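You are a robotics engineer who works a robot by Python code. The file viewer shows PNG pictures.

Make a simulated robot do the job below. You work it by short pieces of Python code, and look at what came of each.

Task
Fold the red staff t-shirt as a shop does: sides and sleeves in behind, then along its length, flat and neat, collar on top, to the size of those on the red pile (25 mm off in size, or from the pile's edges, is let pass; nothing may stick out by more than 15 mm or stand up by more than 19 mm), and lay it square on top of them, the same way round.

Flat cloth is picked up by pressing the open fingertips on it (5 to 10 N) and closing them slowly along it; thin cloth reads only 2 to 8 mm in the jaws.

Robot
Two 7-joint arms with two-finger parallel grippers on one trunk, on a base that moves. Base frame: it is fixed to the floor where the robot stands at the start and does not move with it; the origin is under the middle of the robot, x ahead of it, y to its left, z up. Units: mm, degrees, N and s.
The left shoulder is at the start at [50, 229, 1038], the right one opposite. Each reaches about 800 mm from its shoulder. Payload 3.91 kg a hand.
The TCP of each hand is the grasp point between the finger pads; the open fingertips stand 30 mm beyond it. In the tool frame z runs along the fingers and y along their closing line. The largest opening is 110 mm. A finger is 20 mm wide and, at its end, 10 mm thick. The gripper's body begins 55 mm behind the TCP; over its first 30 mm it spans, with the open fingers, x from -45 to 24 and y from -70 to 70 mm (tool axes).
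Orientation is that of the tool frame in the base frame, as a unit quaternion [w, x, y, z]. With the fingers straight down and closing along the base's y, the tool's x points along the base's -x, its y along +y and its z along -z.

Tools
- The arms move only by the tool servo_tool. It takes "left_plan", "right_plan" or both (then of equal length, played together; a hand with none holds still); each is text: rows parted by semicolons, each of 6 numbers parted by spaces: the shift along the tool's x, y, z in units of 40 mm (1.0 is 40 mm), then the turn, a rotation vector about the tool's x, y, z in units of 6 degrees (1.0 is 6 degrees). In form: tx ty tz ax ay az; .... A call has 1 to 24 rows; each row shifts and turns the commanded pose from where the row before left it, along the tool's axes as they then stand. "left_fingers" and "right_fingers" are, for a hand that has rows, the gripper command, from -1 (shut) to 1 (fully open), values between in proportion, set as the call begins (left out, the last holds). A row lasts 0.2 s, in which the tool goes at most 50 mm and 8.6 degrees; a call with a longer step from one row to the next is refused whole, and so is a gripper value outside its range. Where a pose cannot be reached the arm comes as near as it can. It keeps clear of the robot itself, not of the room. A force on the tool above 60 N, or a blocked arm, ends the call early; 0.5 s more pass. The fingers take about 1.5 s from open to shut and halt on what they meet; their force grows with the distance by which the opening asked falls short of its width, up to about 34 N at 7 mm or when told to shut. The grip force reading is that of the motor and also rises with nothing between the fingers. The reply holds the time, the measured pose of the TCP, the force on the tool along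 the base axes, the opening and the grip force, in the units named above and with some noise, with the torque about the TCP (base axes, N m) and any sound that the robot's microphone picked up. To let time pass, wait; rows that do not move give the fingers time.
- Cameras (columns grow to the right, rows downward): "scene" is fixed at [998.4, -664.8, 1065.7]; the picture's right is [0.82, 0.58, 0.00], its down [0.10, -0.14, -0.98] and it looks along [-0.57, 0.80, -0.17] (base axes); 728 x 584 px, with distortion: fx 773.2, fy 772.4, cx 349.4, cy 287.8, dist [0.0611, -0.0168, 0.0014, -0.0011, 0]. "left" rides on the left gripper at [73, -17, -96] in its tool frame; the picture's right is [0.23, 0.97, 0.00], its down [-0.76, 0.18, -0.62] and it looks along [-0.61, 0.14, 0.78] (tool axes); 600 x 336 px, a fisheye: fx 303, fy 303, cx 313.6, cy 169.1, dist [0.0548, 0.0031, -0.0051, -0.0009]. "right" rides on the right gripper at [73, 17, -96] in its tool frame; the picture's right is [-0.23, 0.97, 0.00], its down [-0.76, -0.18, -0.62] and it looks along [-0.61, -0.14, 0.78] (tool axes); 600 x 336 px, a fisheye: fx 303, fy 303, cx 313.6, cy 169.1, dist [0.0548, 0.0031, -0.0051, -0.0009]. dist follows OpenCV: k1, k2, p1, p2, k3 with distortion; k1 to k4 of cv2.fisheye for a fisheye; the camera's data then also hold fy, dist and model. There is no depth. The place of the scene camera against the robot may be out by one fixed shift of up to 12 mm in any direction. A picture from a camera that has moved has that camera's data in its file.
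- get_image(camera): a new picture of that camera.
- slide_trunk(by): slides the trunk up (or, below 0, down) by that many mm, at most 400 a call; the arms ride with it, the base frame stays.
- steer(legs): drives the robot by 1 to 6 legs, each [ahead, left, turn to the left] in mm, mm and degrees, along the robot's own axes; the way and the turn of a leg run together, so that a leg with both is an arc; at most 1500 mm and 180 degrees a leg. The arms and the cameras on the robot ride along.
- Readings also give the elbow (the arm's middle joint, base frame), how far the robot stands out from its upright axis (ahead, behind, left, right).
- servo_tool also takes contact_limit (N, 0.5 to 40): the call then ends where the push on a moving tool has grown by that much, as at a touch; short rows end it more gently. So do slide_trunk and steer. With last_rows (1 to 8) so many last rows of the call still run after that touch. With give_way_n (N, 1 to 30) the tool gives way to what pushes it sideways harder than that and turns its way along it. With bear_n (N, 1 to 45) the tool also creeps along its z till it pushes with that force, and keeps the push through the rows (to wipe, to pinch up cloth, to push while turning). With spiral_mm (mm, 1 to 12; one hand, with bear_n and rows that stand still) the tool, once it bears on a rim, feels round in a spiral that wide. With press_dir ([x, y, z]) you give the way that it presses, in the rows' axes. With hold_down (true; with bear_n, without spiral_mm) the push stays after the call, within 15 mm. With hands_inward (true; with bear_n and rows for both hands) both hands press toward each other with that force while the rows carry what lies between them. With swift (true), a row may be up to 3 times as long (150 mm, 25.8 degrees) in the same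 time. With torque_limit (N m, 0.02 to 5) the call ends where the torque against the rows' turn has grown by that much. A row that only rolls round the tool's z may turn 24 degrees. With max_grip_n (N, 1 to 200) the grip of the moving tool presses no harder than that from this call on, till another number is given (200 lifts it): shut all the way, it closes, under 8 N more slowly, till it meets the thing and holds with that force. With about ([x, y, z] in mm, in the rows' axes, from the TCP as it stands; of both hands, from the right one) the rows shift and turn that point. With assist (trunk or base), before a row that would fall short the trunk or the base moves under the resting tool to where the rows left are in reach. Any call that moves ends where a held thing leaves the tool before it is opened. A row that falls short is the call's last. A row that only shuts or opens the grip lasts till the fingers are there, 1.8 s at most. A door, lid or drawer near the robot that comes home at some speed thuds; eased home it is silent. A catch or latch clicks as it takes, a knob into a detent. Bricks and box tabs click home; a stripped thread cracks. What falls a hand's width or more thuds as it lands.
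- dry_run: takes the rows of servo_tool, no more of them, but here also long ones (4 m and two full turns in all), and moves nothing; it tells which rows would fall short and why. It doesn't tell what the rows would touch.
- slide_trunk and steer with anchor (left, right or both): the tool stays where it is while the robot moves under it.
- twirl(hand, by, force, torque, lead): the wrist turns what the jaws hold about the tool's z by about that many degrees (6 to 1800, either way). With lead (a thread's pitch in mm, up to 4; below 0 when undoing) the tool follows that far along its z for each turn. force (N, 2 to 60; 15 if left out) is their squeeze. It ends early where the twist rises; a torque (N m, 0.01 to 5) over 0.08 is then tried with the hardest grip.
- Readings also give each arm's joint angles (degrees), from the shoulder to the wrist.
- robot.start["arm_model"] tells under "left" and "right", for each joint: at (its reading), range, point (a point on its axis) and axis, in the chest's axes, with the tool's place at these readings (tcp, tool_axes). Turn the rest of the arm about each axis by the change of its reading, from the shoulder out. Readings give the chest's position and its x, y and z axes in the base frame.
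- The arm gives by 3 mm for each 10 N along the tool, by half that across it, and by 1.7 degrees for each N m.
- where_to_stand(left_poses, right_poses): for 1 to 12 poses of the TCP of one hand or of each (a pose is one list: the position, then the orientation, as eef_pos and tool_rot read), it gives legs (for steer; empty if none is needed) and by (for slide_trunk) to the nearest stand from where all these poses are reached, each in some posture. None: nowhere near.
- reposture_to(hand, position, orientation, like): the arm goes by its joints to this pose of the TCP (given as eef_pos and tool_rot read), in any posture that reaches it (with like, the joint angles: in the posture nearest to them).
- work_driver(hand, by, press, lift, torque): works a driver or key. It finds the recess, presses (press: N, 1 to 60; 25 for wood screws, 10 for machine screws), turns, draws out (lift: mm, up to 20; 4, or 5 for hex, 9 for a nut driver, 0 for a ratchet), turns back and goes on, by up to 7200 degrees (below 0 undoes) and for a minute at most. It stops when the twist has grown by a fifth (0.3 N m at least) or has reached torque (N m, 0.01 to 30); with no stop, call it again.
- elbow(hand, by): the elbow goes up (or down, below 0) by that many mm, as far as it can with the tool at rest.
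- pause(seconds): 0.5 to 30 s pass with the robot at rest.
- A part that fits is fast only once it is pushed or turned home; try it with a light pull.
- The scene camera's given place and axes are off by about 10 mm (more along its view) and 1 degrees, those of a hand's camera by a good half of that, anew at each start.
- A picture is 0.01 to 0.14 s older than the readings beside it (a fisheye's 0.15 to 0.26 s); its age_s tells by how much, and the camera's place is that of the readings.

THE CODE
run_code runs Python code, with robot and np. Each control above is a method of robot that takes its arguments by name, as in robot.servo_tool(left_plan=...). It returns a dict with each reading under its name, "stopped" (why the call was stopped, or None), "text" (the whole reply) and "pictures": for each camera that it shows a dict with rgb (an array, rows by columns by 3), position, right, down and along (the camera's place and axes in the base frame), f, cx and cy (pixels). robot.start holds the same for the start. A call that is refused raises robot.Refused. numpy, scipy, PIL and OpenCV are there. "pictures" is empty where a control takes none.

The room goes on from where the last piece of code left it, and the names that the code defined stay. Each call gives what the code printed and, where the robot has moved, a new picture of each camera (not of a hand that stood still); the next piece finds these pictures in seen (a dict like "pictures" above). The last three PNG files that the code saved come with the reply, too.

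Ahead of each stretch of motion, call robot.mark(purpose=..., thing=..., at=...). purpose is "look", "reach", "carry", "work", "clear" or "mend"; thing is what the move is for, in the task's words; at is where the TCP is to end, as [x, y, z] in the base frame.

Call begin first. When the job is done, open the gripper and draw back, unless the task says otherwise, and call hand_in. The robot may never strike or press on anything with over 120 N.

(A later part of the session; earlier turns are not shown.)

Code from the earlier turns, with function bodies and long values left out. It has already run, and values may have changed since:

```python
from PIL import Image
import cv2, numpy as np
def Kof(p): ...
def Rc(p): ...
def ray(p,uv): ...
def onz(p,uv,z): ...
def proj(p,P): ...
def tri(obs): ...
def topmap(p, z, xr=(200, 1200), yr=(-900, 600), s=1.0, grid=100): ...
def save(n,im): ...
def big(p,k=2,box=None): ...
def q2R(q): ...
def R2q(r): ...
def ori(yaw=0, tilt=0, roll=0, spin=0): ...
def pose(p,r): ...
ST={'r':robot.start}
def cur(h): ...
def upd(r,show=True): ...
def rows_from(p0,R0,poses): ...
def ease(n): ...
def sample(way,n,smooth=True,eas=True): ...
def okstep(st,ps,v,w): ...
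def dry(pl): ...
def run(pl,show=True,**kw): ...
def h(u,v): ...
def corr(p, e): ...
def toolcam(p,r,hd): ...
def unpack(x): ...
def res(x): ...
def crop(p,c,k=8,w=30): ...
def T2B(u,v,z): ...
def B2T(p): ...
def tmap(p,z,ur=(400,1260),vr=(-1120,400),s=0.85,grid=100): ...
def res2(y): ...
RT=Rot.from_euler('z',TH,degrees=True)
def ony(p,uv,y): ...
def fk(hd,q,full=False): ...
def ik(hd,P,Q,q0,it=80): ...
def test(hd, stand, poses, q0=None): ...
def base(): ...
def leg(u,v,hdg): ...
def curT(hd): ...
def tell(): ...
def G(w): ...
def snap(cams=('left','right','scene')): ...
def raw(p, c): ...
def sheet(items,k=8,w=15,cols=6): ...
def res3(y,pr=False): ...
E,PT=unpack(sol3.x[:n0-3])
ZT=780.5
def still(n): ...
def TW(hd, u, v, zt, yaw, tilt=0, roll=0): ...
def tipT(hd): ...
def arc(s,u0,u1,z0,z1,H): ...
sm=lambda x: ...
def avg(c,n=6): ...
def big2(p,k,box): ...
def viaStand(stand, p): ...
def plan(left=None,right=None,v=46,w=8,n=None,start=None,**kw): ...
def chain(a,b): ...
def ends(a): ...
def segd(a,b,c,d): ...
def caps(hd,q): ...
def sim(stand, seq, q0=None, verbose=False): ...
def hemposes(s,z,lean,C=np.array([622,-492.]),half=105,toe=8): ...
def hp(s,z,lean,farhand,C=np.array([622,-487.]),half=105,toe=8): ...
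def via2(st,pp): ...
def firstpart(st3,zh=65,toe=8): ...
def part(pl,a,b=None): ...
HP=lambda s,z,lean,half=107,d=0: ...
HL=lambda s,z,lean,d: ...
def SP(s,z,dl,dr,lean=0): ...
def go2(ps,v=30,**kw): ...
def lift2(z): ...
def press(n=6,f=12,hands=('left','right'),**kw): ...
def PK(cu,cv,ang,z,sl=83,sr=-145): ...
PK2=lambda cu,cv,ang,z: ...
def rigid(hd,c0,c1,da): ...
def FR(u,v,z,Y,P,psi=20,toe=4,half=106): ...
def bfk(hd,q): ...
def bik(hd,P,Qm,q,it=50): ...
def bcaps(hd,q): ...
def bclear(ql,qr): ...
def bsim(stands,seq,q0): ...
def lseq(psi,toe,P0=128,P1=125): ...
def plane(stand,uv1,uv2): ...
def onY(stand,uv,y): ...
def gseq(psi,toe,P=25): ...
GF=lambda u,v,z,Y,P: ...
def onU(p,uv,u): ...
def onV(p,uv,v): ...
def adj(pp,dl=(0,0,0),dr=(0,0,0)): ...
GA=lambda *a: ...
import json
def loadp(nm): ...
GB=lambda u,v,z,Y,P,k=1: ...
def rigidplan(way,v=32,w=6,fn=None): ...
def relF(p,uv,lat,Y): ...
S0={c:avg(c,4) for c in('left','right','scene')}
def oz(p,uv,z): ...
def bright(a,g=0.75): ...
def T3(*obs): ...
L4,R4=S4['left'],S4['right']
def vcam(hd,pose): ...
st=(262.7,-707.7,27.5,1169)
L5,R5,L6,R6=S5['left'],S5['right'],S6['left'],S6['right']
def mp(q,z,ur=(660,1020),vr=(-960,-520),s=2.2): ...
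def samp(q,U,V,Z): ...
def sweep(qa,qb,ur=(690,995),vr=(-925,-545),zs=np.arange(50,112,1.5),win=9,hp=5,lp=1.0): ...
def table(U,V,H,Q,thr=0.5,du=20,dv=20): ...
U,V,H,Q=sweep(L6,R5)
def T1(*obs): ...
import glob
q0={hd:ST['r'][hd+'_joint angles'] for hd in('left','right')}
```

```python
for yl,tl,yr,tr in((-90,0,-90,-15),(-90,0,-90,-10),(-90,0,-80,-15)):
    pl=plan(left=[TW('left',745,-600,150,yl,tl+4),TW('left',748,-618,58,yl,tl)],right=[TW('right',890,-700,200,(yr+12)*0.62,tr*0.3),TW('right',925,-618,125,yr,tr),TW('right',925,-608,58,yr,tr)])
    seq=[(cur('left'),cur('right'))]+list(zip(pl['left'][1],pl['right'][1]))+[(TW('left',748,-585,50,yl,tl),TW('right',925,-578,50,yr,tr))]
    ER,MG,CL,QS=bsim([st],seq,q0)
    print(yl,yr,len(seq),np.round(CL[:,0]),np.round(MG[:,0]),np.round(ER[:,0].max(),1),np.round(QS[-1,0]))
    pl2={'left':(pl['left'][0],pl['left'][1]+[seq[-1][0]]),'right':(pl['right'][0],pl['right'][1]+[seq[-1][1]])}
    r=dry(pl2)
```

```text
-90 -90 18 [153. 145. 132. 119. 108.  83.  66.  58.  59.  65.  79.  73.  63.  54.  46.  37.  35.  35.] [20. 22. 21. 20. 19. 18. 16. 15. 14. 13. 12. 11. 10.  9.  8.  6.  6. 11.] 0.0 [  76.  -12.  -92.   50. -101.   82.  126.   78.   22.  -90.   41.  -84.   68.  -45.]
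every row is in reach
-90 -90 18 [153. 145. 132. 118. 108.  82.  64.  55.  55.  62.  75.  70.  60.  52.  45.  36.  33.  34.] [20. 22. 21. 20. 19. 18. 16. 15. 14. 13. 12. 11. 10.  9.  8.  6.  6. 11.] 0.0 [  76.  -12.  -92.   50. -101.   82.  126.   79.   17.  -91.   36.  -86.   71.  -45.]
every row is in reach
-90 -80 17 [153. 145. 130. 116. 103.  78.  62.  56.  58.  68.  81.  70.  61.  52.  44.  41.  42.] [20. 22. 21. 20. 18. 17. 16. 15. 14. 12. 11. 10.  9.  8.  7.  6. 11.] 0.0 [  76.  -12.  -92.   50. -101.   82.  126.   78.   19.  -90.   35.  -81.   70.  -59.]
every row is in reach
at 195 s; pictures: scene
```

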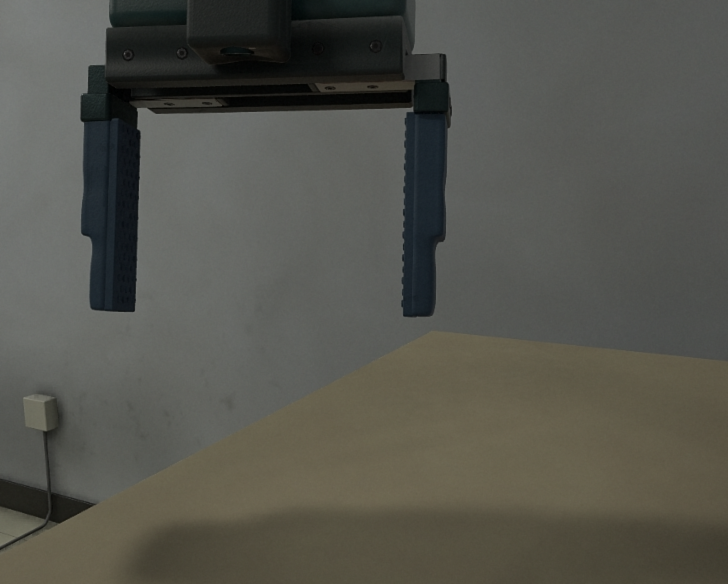

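```python
PL=lambda u,v,z: TW('left',u,v,z,-90,0)
PR=lambda u,v,z: TW('right',u,v,z,-90,-10)
robot.mark(purpose='reach',thing='shoulders of the red staff t-shirt',at=[float(x) for x in PR(925,-608,100)[0]])
pl=plan(left=[TW('left',745,-598,160,-86,4),PL(748,-618,100)],right=[TW('right',885,-700,195,-50,-3),TW('right',922,-620,135,-86,-9),PR(925,-608,100)])
r=dry(pl); assert 'fall short' not in r['text']
r=run(pl,left_fingers=G(32),right_fingers=G(32))
S7={c:avg(c,6) for c in('left','right')}
L7,R7=S7['left'],S7['right']
save('a',big2(L7,2,(0,0,600,336)));save('b',big2(R7,2,(0,0,600,336)))
print(tipT('left'),tipT('right'))
```

```text
every row is in reach
t 198.0 stopped None base [342.0, -673.0, 34.1] chest [341.4, -672.6, 1169.0]
  left [813.6, -528.3, 909.5] [0.0, 0.665, 0.747, -0.001] F [0.7, 0.2, 0.1] w 31.5 g 0.0 J [91.6, -17.8, -109.8, 51.1, -75.7, 75.5, 129.6]
  right [989.2, -503.8, 911.1] [-0.065, 0.663, 0.743, 0.059] F [-0.2, 0.3, 0.3] w 32.3 g 0.0 J [90.0, 25.6, -107.4, 49.6, -71.7, 69.1, -41.9]
[ 747.7 -618.   100. ] [ 925.1 -608.5   99.6]
at 198 s; pictures: scene, right, left, a.png, b.png
```

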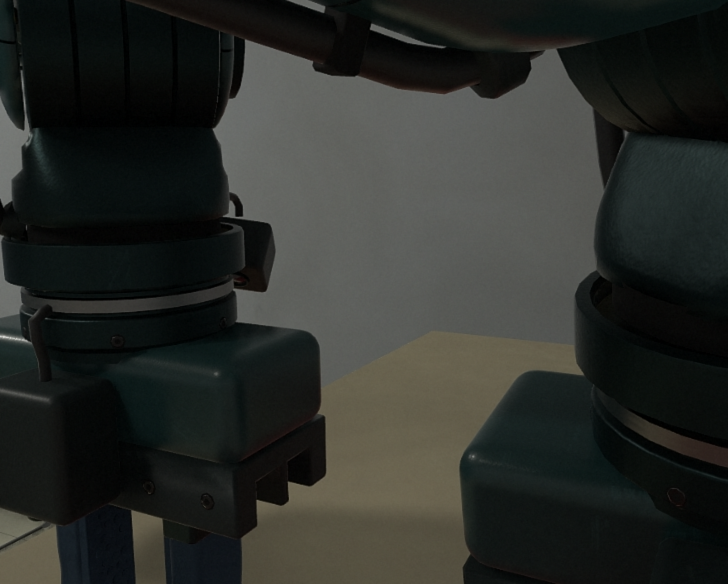

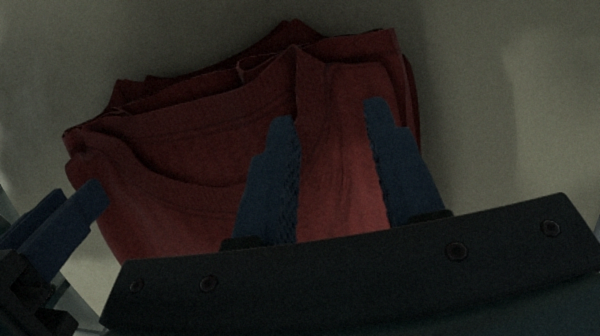

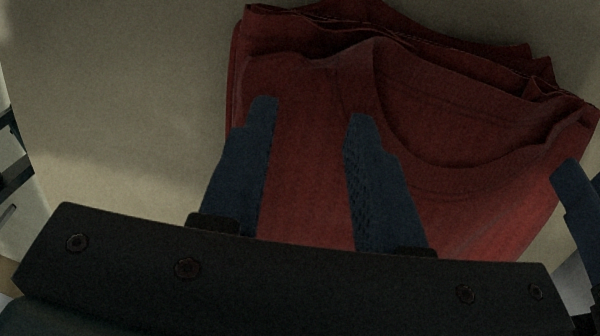

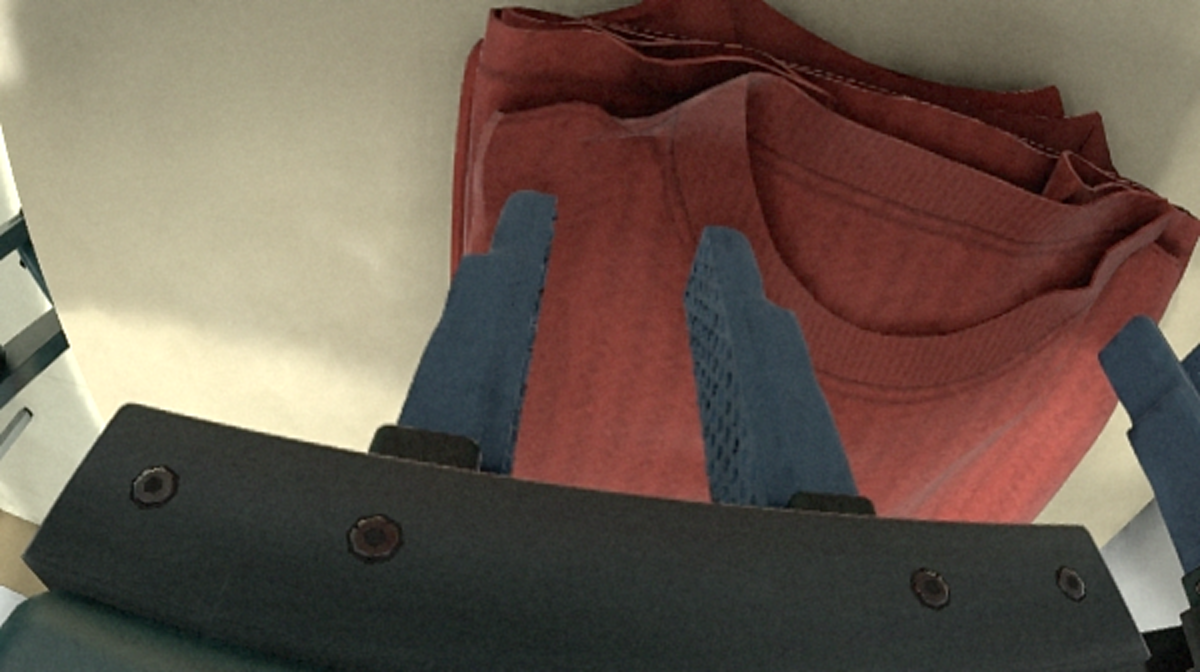

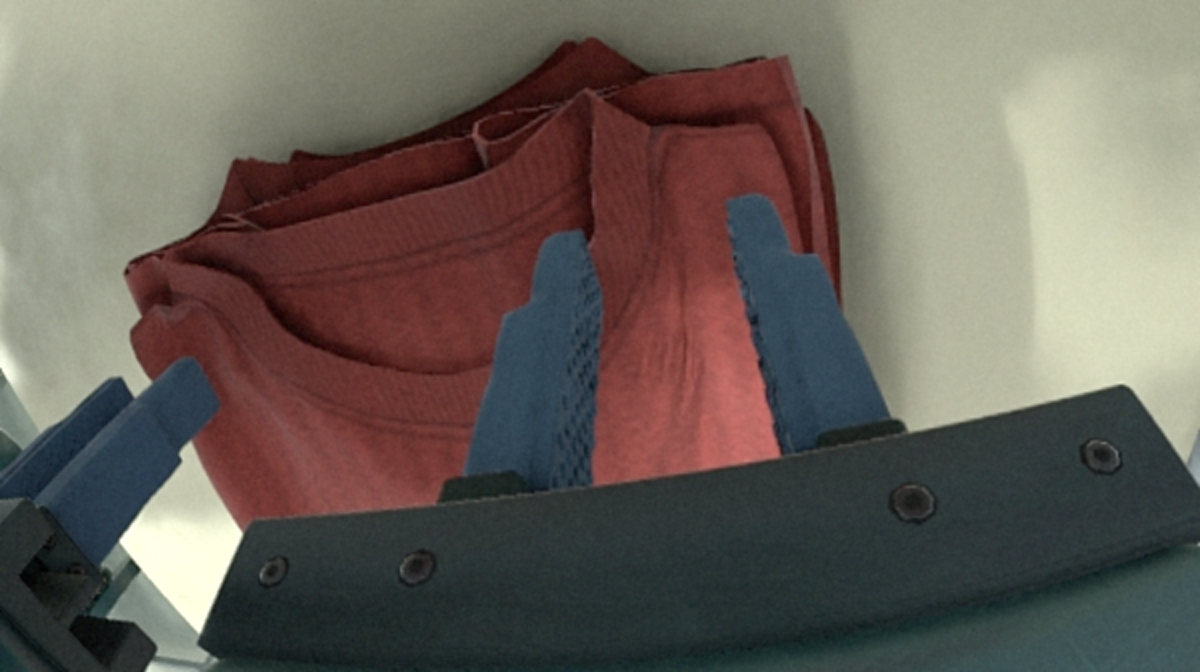

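```python
print(np.round(B2T(L7['position'])-[0,0,ZT]),np.round(B2T(R7['position'])-[0,0,ZT]))
print('near hem',T3((L7,(491,10)),(R7,(126,272))))
print('near shoulder',T3((L7,(497,114)),(R7,(135,325))))
print('near neck',T3((L7,(750,73)),(R7,(163,257))))
print('far neck',T3((L7,(1170,205)),(R7,(590,90))))
print('far hem',T3((L7,(1198,215)),(R7,(789,57))),T3((L6,(927,232)),(R7,(789,57))))
print('far shoulder',T3((R5,(765,165)),(R7,(765,128))))
print('far flap tip',T3((L7,(1065,153)),(R7,(477,123))))
print('pile far neck up',T3((L7,(1100,113)),(R7,(592,38))),'low',T3((L7,(1057,88)),(R7,(568,42))))
print('collar front bottom',T3((L7,(880,335)),(R7,(430,373))))
save('a',np.array(tmap(L7,ZT+68,(670,1010),(-720,-520),3,25)));save('b',np.array(tmap(R7,ZT+68,(670,1010),(-720,-520),3,25)))
U,V,H,Q=sweep(L7,R7,ur=(690,985),vr=(-700,-550),zs=np.arange(30,105,1.),win=6,hp=4,lp=0.8); table(U,V,H,Q,0.55,15,10)
```

```text
[ 734. -549.  221.] [ 935. -559.  239.]
near hem ([704.9, -579.0, 57.5], [[-0.7, 3.5], [-0.6, -2.1]])
near shoulder ([712.3, -600.4, 72.1], [[0.0, -0.0], [0.0, 0.0]])
near neck ([767.2, -575.5, 89.6], [[-1.0, 3.3], [-0.6, -2.2]])
far neck ([915.3, -569.5, 82.0], [[-0.4, 0.7], [-0.2, -0.9]])
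far hem ([971.4, -572.7, 54.3], [[-0.9, 1.6], [-0.4, -2.5]]) ([971.4, -573.6, 54.9], [[-0.4, 0.2], [0.2, -0.9]])
far shoulder ([957.1, -589.3, 72.6], [[-1.2, 1.0], [-2.3, -1.8]])
far flap tip ([878.5, -571.5, 64.5], [[-0.4, 0.8], [-0.2, -1.0]])
pile far neck up ([913.9, -556.3, 33.7], [[-0.4, 0.7], [-0.2, -0.9]]) low ([903.6, -555.6, 17.0], [[-0.3, 0.6], [-0.2, -0.7]])
collar front bottom ([838.6, -644.7, 74.8], [[-0.1, 0.4], [-0.0, -0.4]])
   u\v -555 -565 -575 -585 -595 -605 -615 -625 -635 -645 -655 -665 -675 -685 -695
   980    .    .    .   60   60   60    .    .    .    .    .   71   71   70    .
   965   47   42   30    .    .    .    .    .    .    .    .    .    .    .    .
   950   54   54    .   69   69    .    .    .    .    .    .    .    .    .    .
   935   36   36   77   75   74    .   58    .    .    .    .    .    .    .    .
   920   34   35    .    .    .   57    .    .    .    .    .    .    .    .    .
   905   40    .    .   33   75   75    .    .    .    .    .    .    .    .    .
   890  102  102    .   72    .    .    .    .    .    .    .    .    .    .    .
   875  104    .    .   65   65    .    .    .    .    .    .    .    .    .    .
   860    .    .   42   51   49   44   44    .    .    .    .    .    .    .    .
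   845    .    .   45   47   33   30   50   37   62   61   60    .    .    .    .
   830   31   47   48   39   33   31    .   73   71   71    .    .    .    .    .
   815   33   30   35   86   52    .    .   71   71   70    .    .    .    .    .
   800    .    .    .   73   70   71   73   73   73   72    .    .    .    .    .
   785    .   37    .    .   70   70   72   73    .    .    .    .    .    .    .
   770    .    .    .    .    .    .    .    .    .    .    .    .    .    .    .
   755    .    .    .    .    .    .   71    .    .    .    .    .    .    .   50
   740    .    .   30   30    .    .    .    .    .    .    .    .    .    .    .
   725    .   32   32    .   70    .    .    .    .    .    .    .    .    .    .
   710    .   35   35   51    .    .    .    .    .    .    .    .   70   69    .
   695    .    .    .    .   56   71   72    .    .   35    .    .   69   68   67
at 198 s; pictures: a.png, b.png
```

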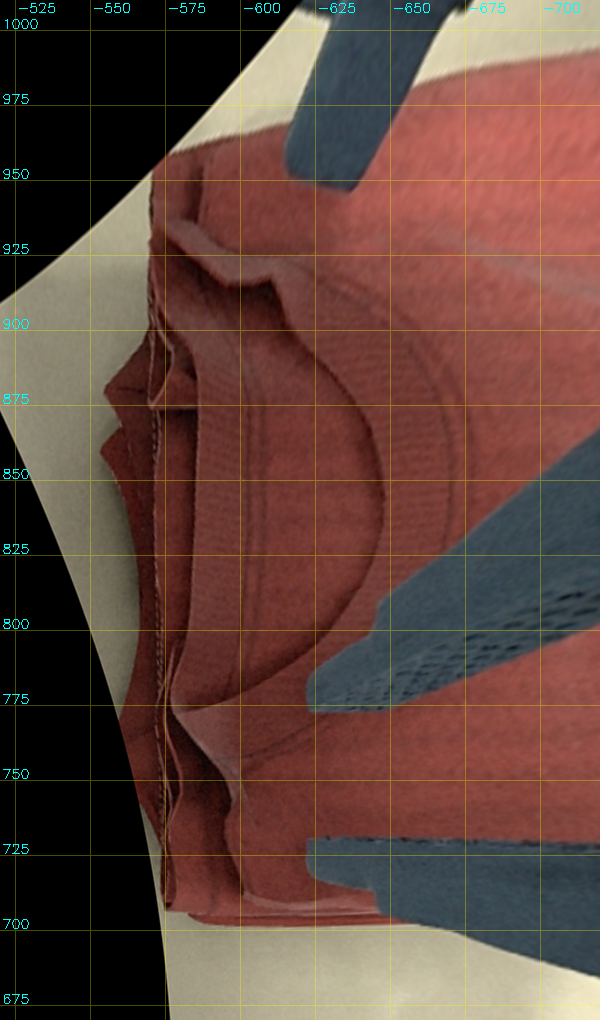

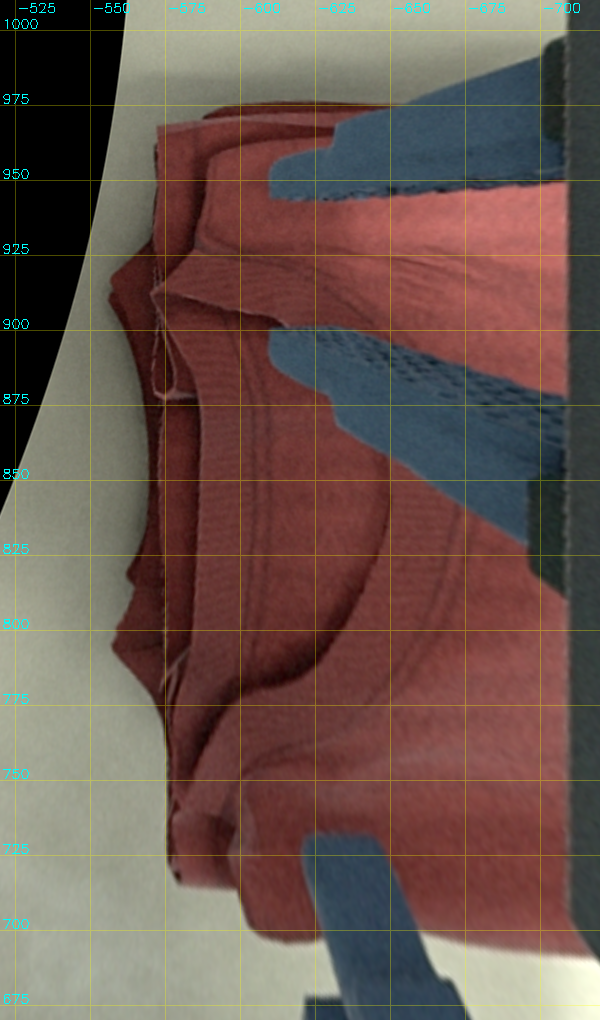

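```python
robot.mark(purpose='work',thing='red staff t-shirt: draw the top layer over the hem',at=[float(x) for x in PR(927,-596,55)[0]])
pl=plan(left=[PL(748,-618,55)],right=[PR(927,-608,55)],v=12)
r=run(pl,contact_limit=3)
S8={c:avg(c,6) for c in('left','right')}
L8,R8=S8['left'],S8['right']
save('a',big2(L8,2,(0,0,600,336)));save('b',big2(R8,2,(0,0,600,336)))
print(tipT('left'),tipT('right'))
```

```text
t 200.3 stopped None base [342.0, -673.0, 34.1] chest [341.3, -672.5, 1169.0]
  left [813.7, -527.8, 864.4] [0.0, 0.664, 0.748, 0.0] F [0.8, 0.2, 0.5] w 31.5 g 0.1 J [86.2, -19.4, -112.6, 47.1, -77.8, 72.1, 128.1]
  right [992.0, -502.6, 867.2] [-0.065, 0.663, 0.743, 0.06] F [-0.4, -0.1, 1.0] w 32.3 g 0.1 J [84.8, 23.0, -107.1, 44.0, -72.0, 65.9, -45.0]
[ 747.9 -617.5   54.9] [ 928.  -607.6   55.7]
at 200 s; pictures: scene, right, left, a.png, b.png
```

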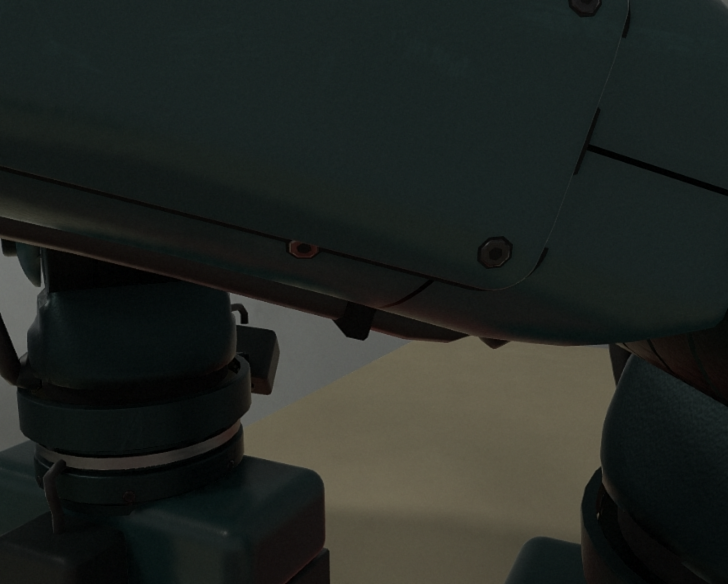

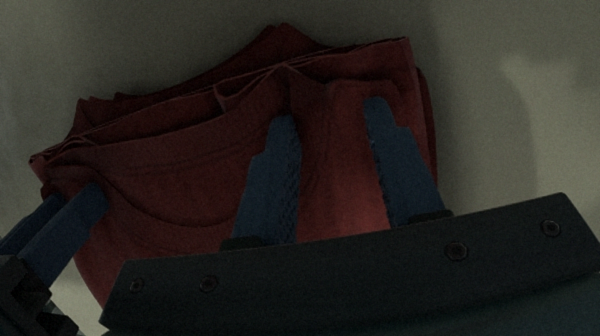

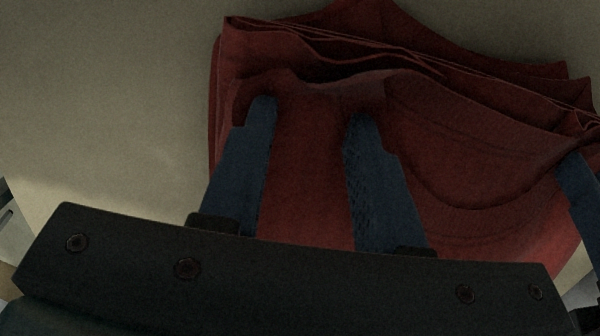

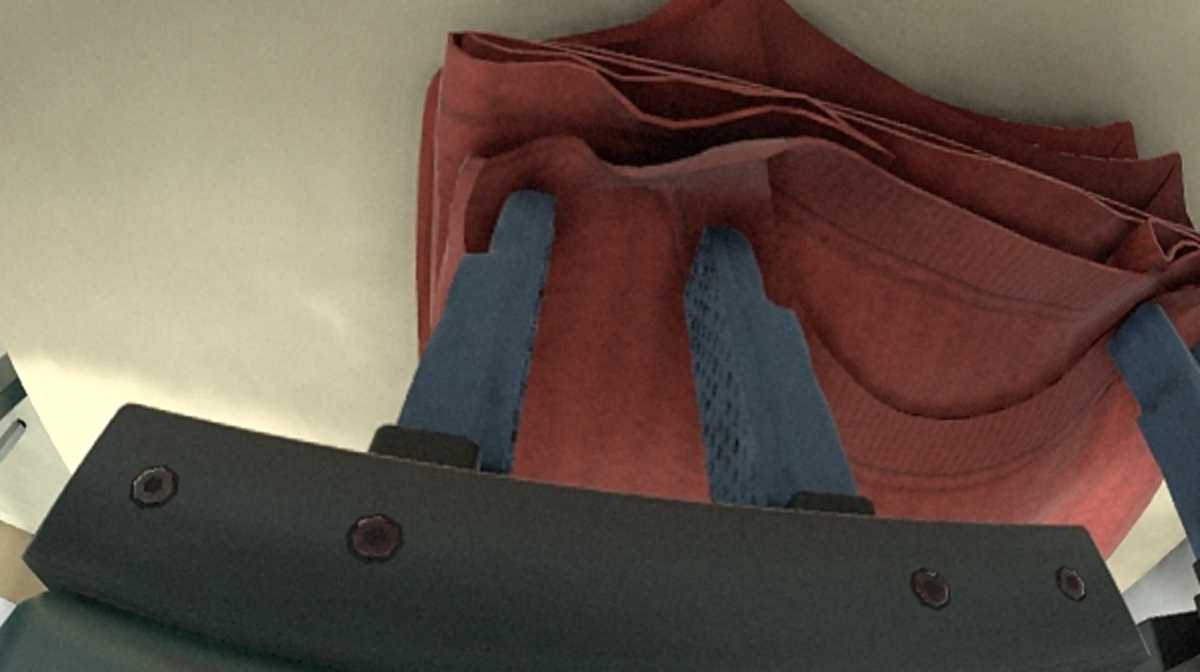

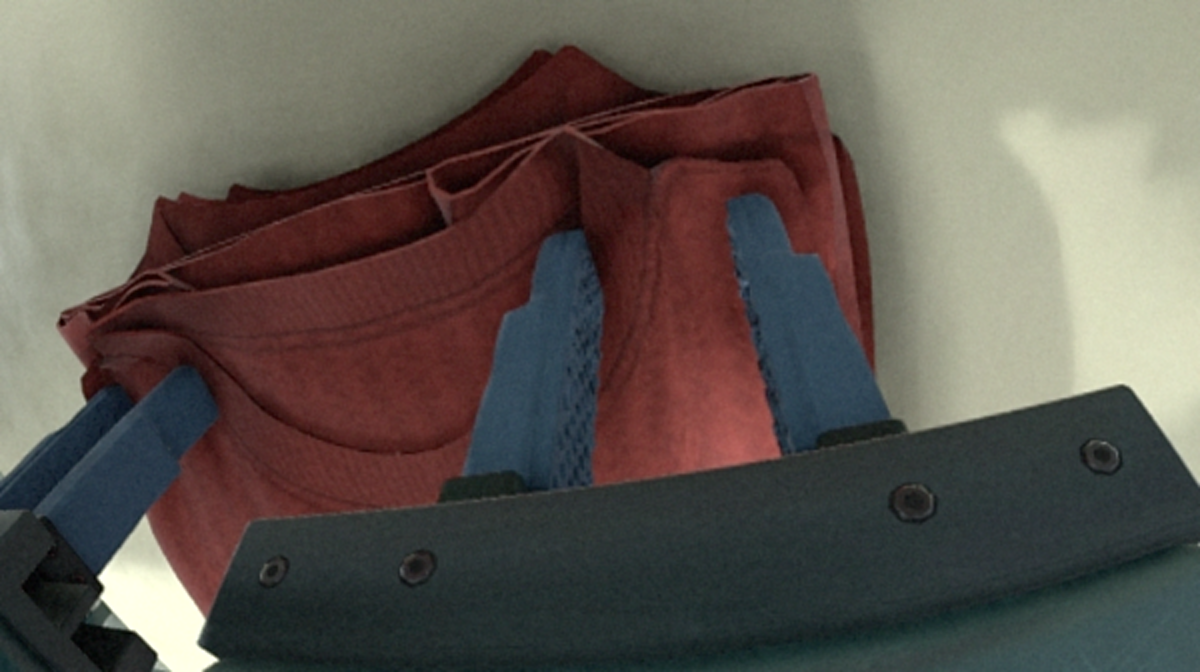

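```python
pl=plan(left=[PL(748,-609,55)],right=[PR(927,-600,55)],v=4)
r=run(pl)
S9={c:avg(c,6) for c in('left','right')}
L9,R9=S9['left'],S9['right']
print(tipT('left'),tipT('right'))
save('a',np.hstack([np.array(tmap(q,ZT+56,(680,880),(-680,-540),4,20)) for q in(L8,L9)]))
save('b',np.hstack([np.array(tmap(q,ZT+56,(800,1000),(-680,-540),4,20)) for q in(R8,R9)]))
```

```text
t 201.4 stopped None base [342.0, -673.0, 34.1] chest [341.4, -672.6, 1169.0]
  left [813.1, -519.6, 864.9] [0.0, 0.668, 0.744, 0.0] F [0.8, -0.6, 0.3] w 31.5 g 0.1 J [86.5, -18.1, -112.5, 48.1, -77.8, 71.9, 127.3]
  right [989.8, -495.2, 866.8] [-0.065, 0.664, 0.743, 0.055] F [-0.1, -0.6, 0.6] w 32.3 g 0.1 J [84.5, 21.1, -106.9, 41.6, -71.6, 66.8, -45.4]
[ 748.3 -609.3   55.4] [ 926.5 -600.2   55.2]
at 202 s; pictures: scene, right, left, a.png, b.png
```

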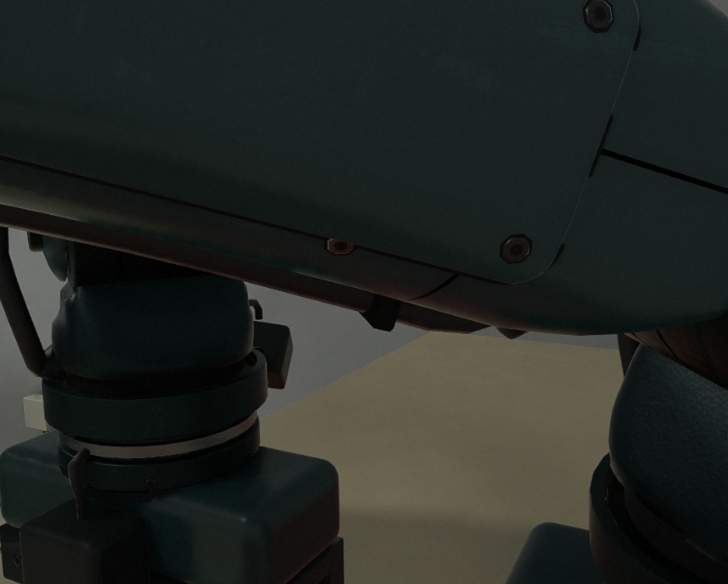

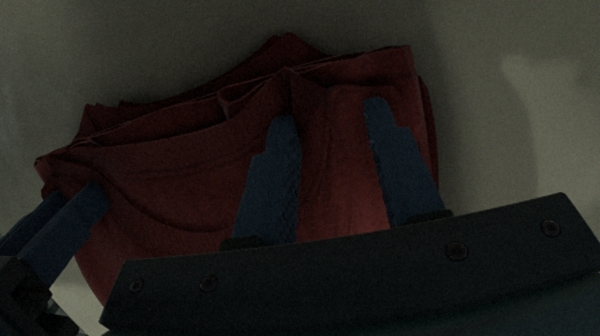

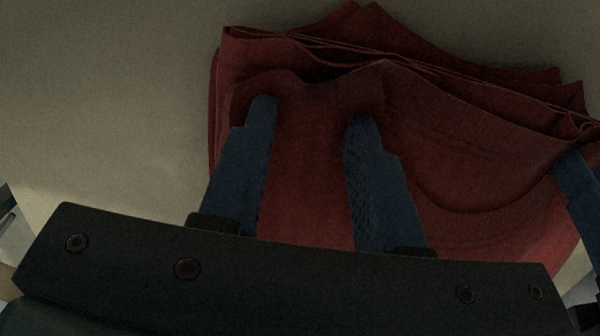

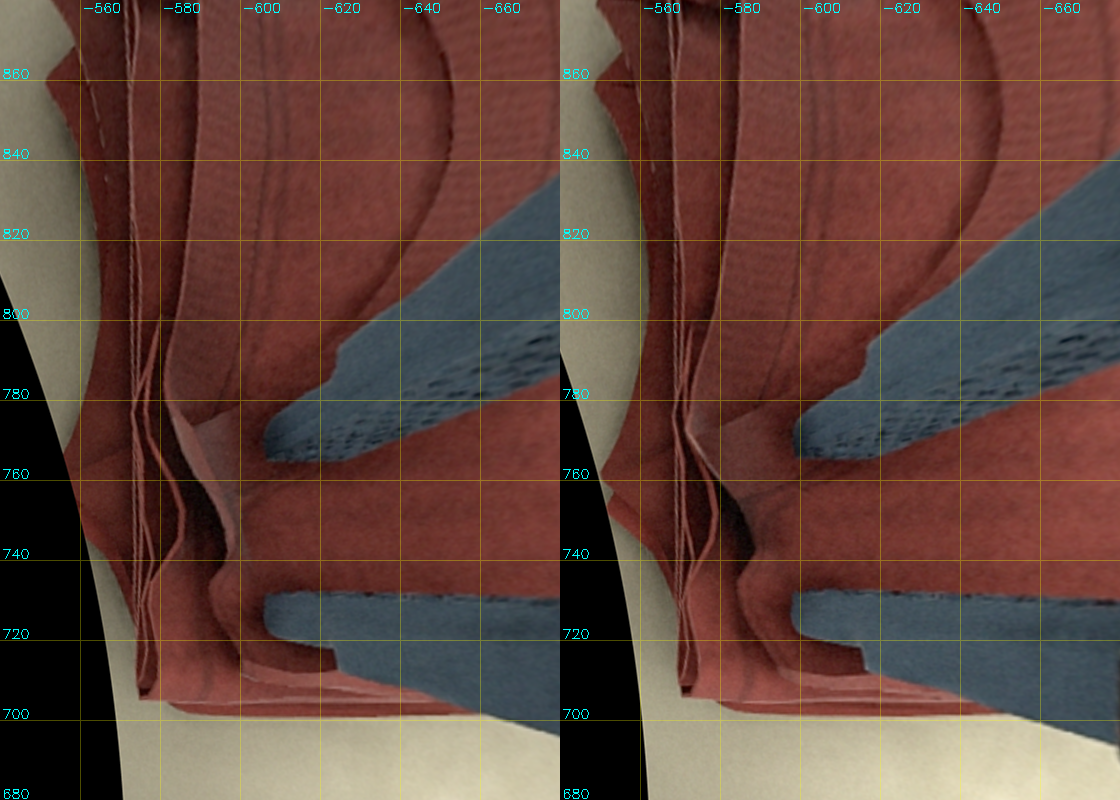

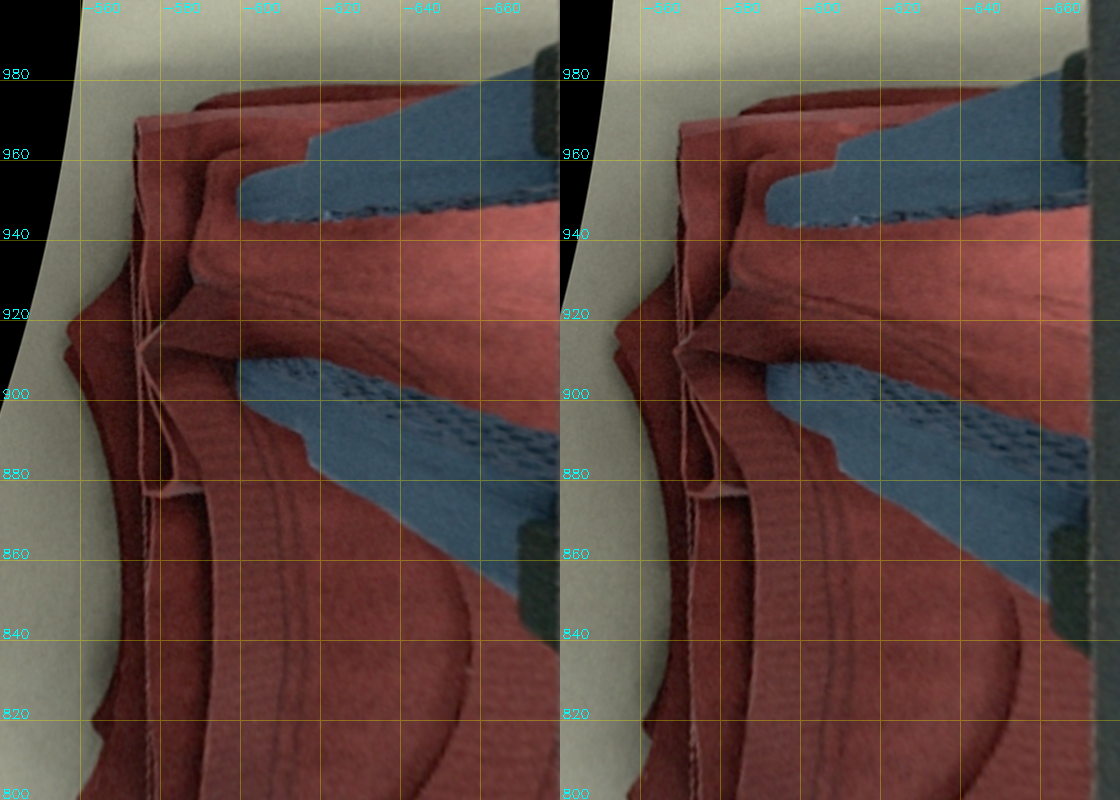

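```python
def loadq(nm):
    j=json.load(open('pics/'+nm+'.json')); c=nm.split('_')[1]; p_=dict(S0[c])
    for k in('position','right','down','along'): p_[k]=np.array(j[k],float)
    p_['rgb']=np.array(Image.open('pics/'+nm+'.png').convert('RGB')); return corr(p_,E[c])
ims=[np.array(tmap(loadq(n),ZT+2,(400,1260),(-620,360),0.7,100)) for n in('018_right','017_left','019_left','019_right')]
save('a',np.vstack([np.hstack(ims[:2]),np.hstack(ims[2:])]))
ims=[np.array(tmap(loadq(n),ZT+42,(660,1020),(-960,-520),1.5,50)) for n in('018_right','200_right','220_right')]
save('b',np.hstack(ims))
save('c',np.array(tmap(loadq('000_scene'),ZT+2,(400,1260),(-620,360),1,100)))
```

```text
at 202 s; pictures: a.png, b.png, c.png
```

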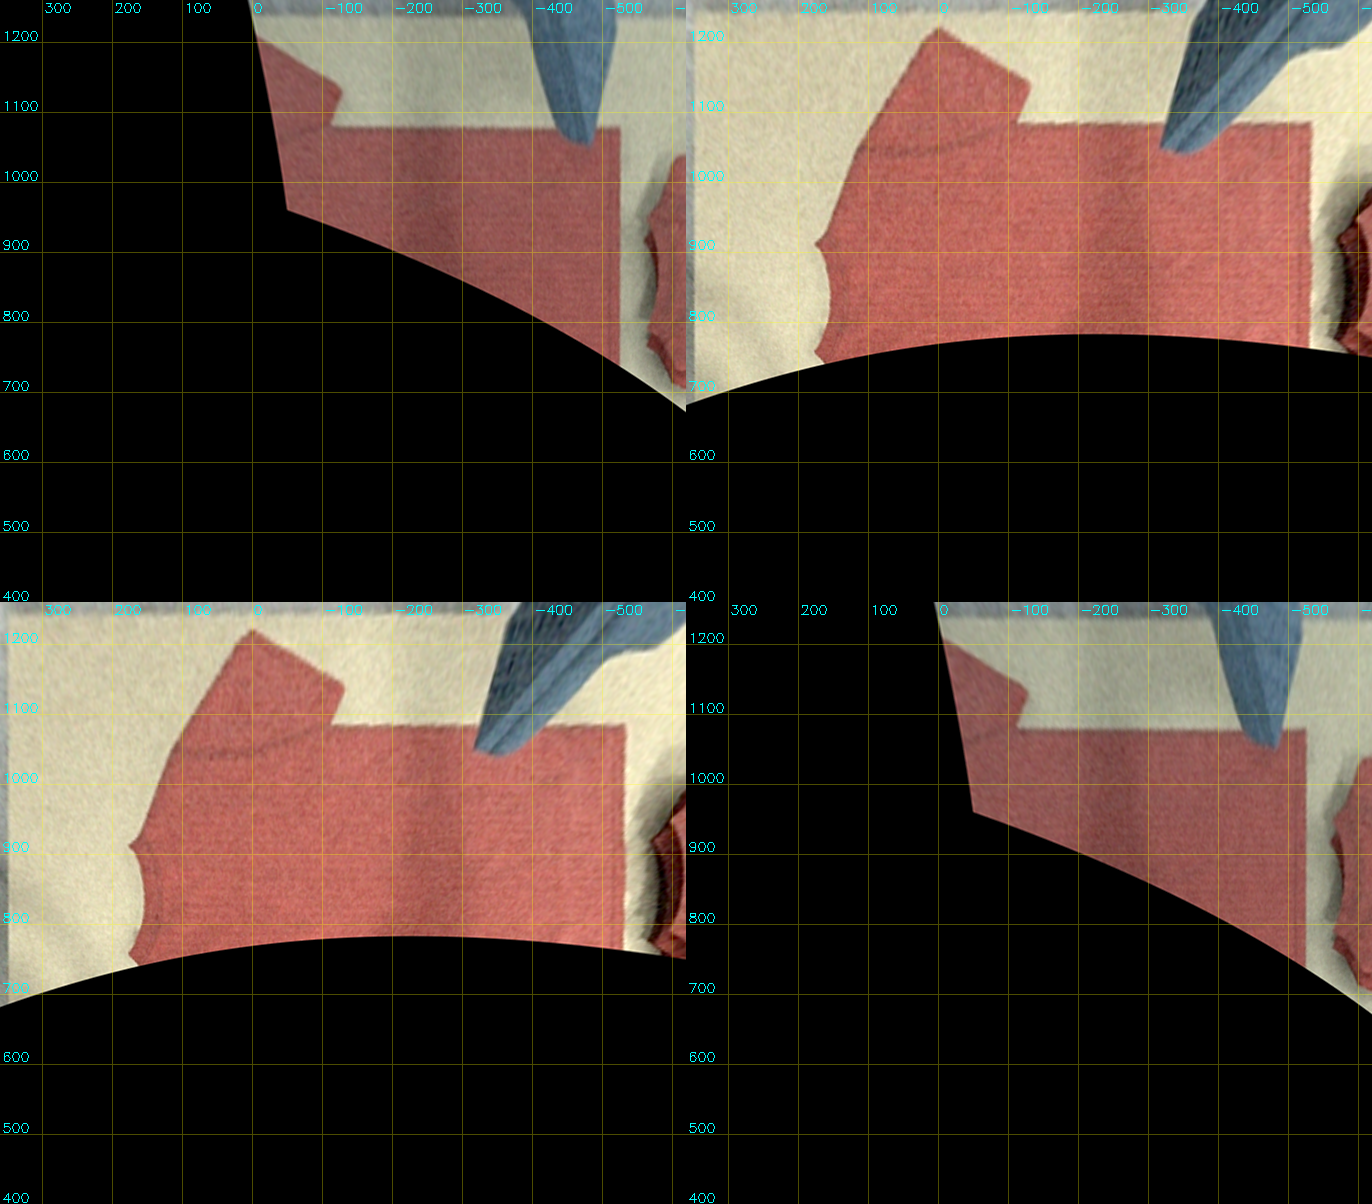

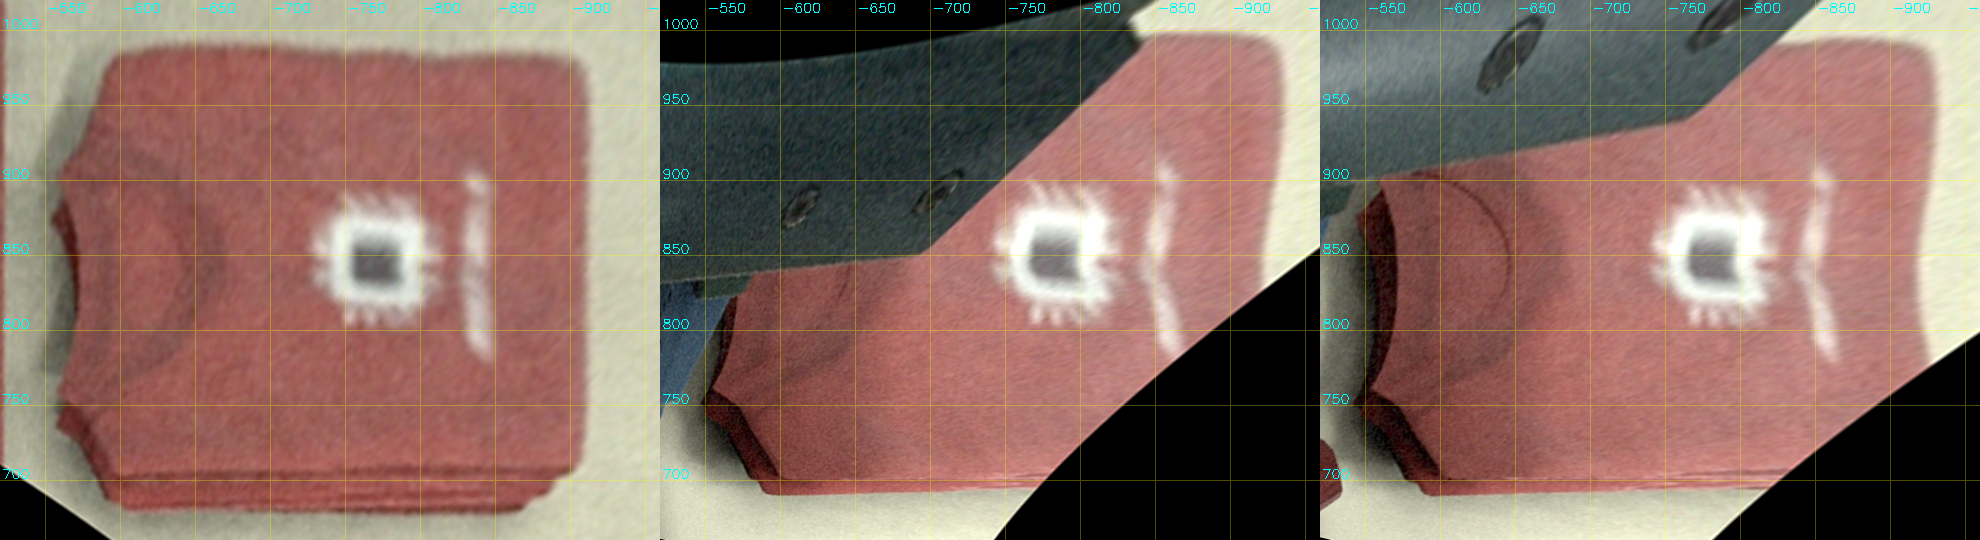

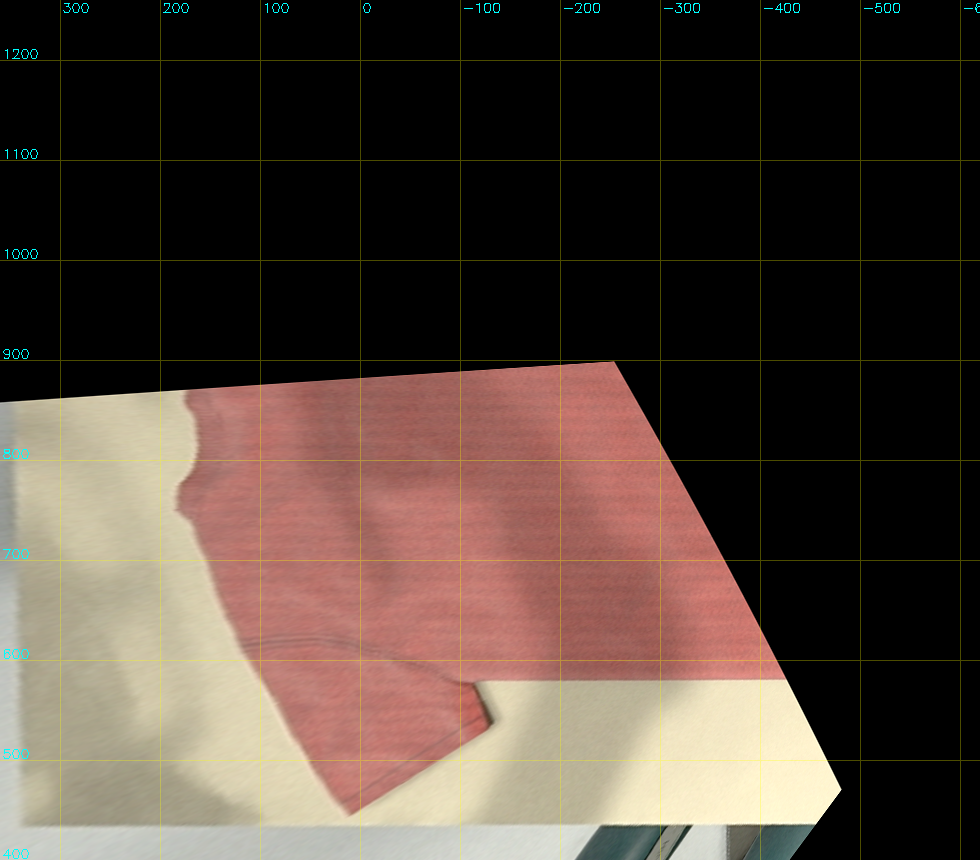

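```python
ORI={'left':(-160,-8,10),'right':(-192,-20,13)}
def JP(hd,uA,vA,zA,w,o=None):
    # pose from the inner tip edge of the finger on the +v side
    o=o or ORI[hd]; y=ori(*o).apply([0,1,0]); y=y*np.sign(y[1]); c=np.array([uA,vA,zA])-y*w/2
    return TW(hd,*c,*o)
def AB(hd,w=None):
    w=w or ST['r'][hd+'_width']; p_,o=curT(hd); y=o.apply([0,1,0]); y=y*np.sign(y[1]); t=np.array(tipT(hd))
    return np.round(t+y*w/2,1),np.round(t-y*w/2,1)
for hd in ORI: 
    m=ori(*ORI[hd]).as_matrix(); print(hd,np.round(m.T,2).tolist())
q0={hd:ST['r'][hd+'_joint angles'] for hd in('left','right')}
W0=46
pl=plan(left=[PL(746,-609,98),TW('left',730,-596,104,-130,-4,5),JP('left',710,-566,76,W0)],right=[PR(929,-600,98),TW('right',948,-594,104,-145,-17,6),JP('right',971,-562,74,W0)],v=30)
seq=[(cur('left'),cur('right'))]+list(zip(pl['left'][1],pl['right'][1]))+[(JP('left',710,-566,40,W0),JP('right',971,-562,38,W0)),(JP('left',710,-566,42,20),JP('right',971,-562,40,20))]
ER,MG,CL,QS=bsim([st],seq,q0)
print(len(seq),np.round(CL[:,0]),np.round(MG[:,0]),np.round(ER[:,0].max(),1),np.round(QS[-1,0]))
pl2={'left':(pl['left'][0],pl['left'][1]+[s[0] for s in seq[-2:]]),'right':(pl['right'][0],pl['right'][1]+[s[1] for s in seq[-2:]])}
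r=dry(pl2)
for hd in pl: print([np.round(B2T(p_+30*o.apply([0,0,1]))-[0,0,ZT]).astype(int).tolist() for p_,o in pl[hd][1]])
```

```text
left [[0.92, 0.36, 0.14], [0.34, -0.93, 0.17], [0.19, -0.11, -0.98]]
right [[0.94, -0.12, 0.33], [-0.2, -0.95, 0.22], [0.29, -0.28, -0.92]]
18 [35. 37. 39. 41. 45. 52. 60. 70. 72. 71. 70. 68. 64. 57. 22. 16. 32. 25.] [ 7.  8.  9. 10. 11. 12. 14. 15. 16. 18. 19. 19. 15. 10. -2. -4. -0. -4.] 20.0 [  77.    5.  -98.   80. -106.   67.   72.   77.   -8.  -98.    3. -109.   72.   55.]
right hand would fall short: row 15, 16, 17 (row 15: the arm is stretched; short by 5.0 mm and 4.0 degrees; no clear posture reaches the last pose from here; it does with the base 71.0 mm ahead and 71.0 to the left; with assist the robot looks for a place from which the rows are in reach)
[[748, -609, 73], [746, -609, 97], [744, -608, 99], [742, -607, 100], [740, -605, 101], [737, -603, 102], [735, -600, 103], [732, -598, 103], [730, -596, 103], [728, -595, 102], [726, -593, 99], [723, -591, 94], [721, -590, 88], [719, -588, 82], [718, -587, 79]]
[[928, -600, 83], [930, -600, 100], [933, -599, 102], [936, -598, 103], [939, -597, 104], [941, -596, 105], [944, -595, 105], [947, -594, 105], [949, -594, 105], [952, -593, 103], [956, -592, 100], [959, -590, 95], [962, -588, 89], [965, -585, 84], [966, -584, 81]]
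at 202 s; pictures: scene
```

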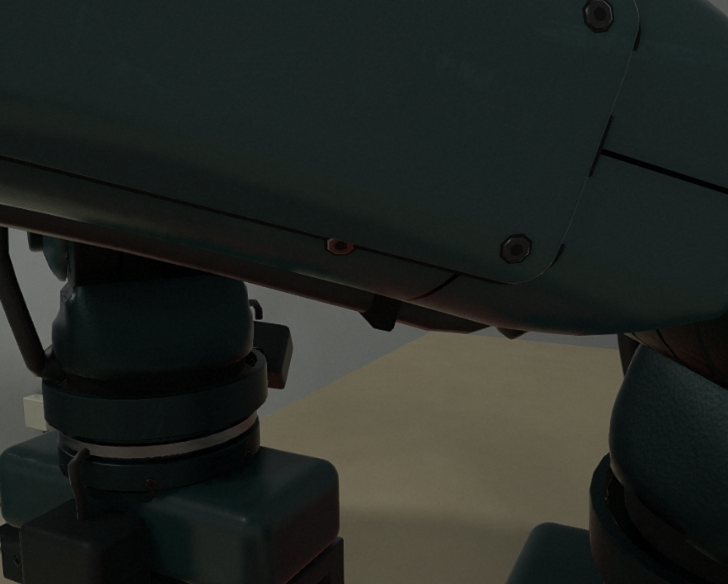

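```python
ORI={'left':(-160,-8,10),'right':(-192,-15,13)}
seq=[(JP('left',710,-566,76,W0),JP('right',971,-562,74,W0)),(JP('left',710,-566,40,W0),JP('right',971,-562,38,W0)),(JP('left',710,-560,42,20),JP('right',971,-556,40,20))]
pre=[(PL(746,-609,98),PR(929,-600,98)),(TW('left',730,-596,104,-130,-4,5),TW('right',948,-594,104,-145,-13,6))]
stands=[(u,v,h,z) for u in(262.7,275) for v in(-707.7,-660,-620,-580) for h in(15,27.5,40) for z in(1169,1080)]
ER,MG,CL,QS=bsim(stands,pre+seq,q0)
for i,s in enumerate(stands):
    if ER[2:,i].max()<1: print(s,'mg %.0f cl %.0f'%(MG[2:,i].min(),CL[2:,i].min()),np.round(QS[-2,i]).astype(int).tolist())
print({k:v for k,v in ST['r'].items() if 'stand' in k or 'out' in k})
print(ST['r']['text'][-900:])
```

```text
(262.7, -707.7, 40, 1169) mg 7 cl 78 [71, -14, -92, 63, -109, 72, 59, 80, 24, -100, 38, -103, 80, 69]
(262.7, -707.7, 40, 1080) mg 10 cl 90 [85, -13, -92, 68, -97, 75, 63, 91, 28, -105, 47, -98, 87, 70]
(262.7, -660, 27.5, 1080) mg -2 cl 24 [88, -4, -96, 80, -96, 72, 78, 89, 10, -103, 30, -98, 86, 59]
(262.7, -660, 40, 1169) mg 2 cl 97 [69, -21, -90, 60, -113, 73, 62, 80, 35, -101, 52, -105, 80, 73]
(262.7, -660, 40, 1080) mg 3 cl 94 [83, -20, -90, 65, -100, 77, 66, 92, 38, -105, 59, -99, 87, 73]
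(262.7, -620, 27.5, 1169) mg 6 cl 55 [73, -10, -95, 71, -111, 72, 77, 80, 16, -101, 35, -104, 78, 62]
(262.7, -620, 27.5, 1080) mg 13 cl 69 [87, -10, -94, 76, -98, 75, 80, 91, 20, -104, 45, -99, 85, 64]
(262.7, -580, 27.5, 1169) mg 6 cl 72 [69, -17, -91, 65, -116, 75, 77, 81, 25, -101, 47, -106, 78, 64]
(262.7, -580, 27.5, 1080) mg 7 cl 74 [84, -16, -91, 71, -102, 77, 81, 92, 29, -104, 54, -100, 85, 65]
(275, -707.7, 40, 1169) mg 11 cl 94 [72, -12, -93, 67, -109, 71, 62, 80, 26, -101, 44, -104, 81, 73]
(275, -707.7, 40, 1080) mg 12 cl 95 [86, -11, -93, 73, -96, 74, 65, 92, 29, -106, 52, -98, 88, 74]
(275, -660, 27.5, 1080) mg 8 cl 67 [89, -2, -97, 84, -96, 72, 80, 90, 13, -104, 39, -98, 86, 64]
(275, -660, 40, 1169) mg 5 cl 100 [68, -18, -91, 64, -114, 74, 65, 81, 36, -101, 57, -106, 81, 76]
(275, -660, 40, 1080) mg 5 cl 96 [83, -18, -91, 70, -100, 77, 69, 93, 39, -106, 64, -99, 88, 76]
(275, -620, 27.5, 1169) mg 11 cl 75 [74, -9, -96, 75, -111, 71, 80, 80, 19, -101, 43, -105, 79, 66]
(275, -620, 27.5, 1080) mg 15 cl 82 [87, -8, -95, 80, -98, 74, 83, 91, 23, -105, 51, -99, 86, 67]
(275, -580, 15, 1080) mg -2 cl 2 [91, 0, -99, 88, -97, 72, 95, 89, 3, -103, 29, -99, 84, 53]
(275, -580, 27.5, 1169) mg 8 cl 83 [69, -15, -92, 70, -116, 75, 80, 81, 27, -101, 52, -106, 79, 68]
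(275, -580, 27.5, 1080) mg 8 cl 84 [84, -15, -92, 75, -102, 77, 84, 92, 30, -105, 59, -100, 85, 68]
{"left joints allow a turn about the tool's z of": [300.0, -50.0], "right joints allow a turn about the tool's z of": [220.0, -120.0], 'stands out': [700.0, 300.0, 300.0, 380.0]}
, 0.3]
left_wrist_torque: [0.01, 0.11, -0.01]
left_width: 31.5
left_finger_force: 0.1
left_joint angles: [86.5, -18.1, -112.5, 48.1, -77.8, 71.9, 127.3]
left_elbow: [558.1, -387.9, 1144.1]
right_eef_pos: [989.8, -495.2, 866.8]
right_tool_rot: [-0.065, 0.664, 0.743, 0.055]
right_contact_force: [-0.1, -0.6, 0.6]
right_wrist_torque: [0.01, -0.04, -0.01]
right_width: 32.3
right_finger_force: 0.1
right_joint angles: [84.5, 21.1, -106.9, 41.6, -71.6, 66.8, -45.4]
right_elbow: [807.0, -747.9, 1135.2]
left joints allow a turn about the tool's z of: [300.0, -50.0]
right joints allow a turn about the tool's z of: [220.0, -120.0]
trunk travel left (down, up): [-389.0, 114.0]
robot x, y, heading: [342.0, -673.0, 34.1]
stands out: [700.0, 300.0, 300.0, 380.0]
chest position: [341.4, -672.6, 1169.0]
chest axes: [[0.8297, 0.5582, 0.0002], [-0.5582, 0.8297, 0.0], [-0.0001, -0.0001, 1.0]]
stops so far: 1
at 202 s; pictures: none, as the robot has not moved
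```

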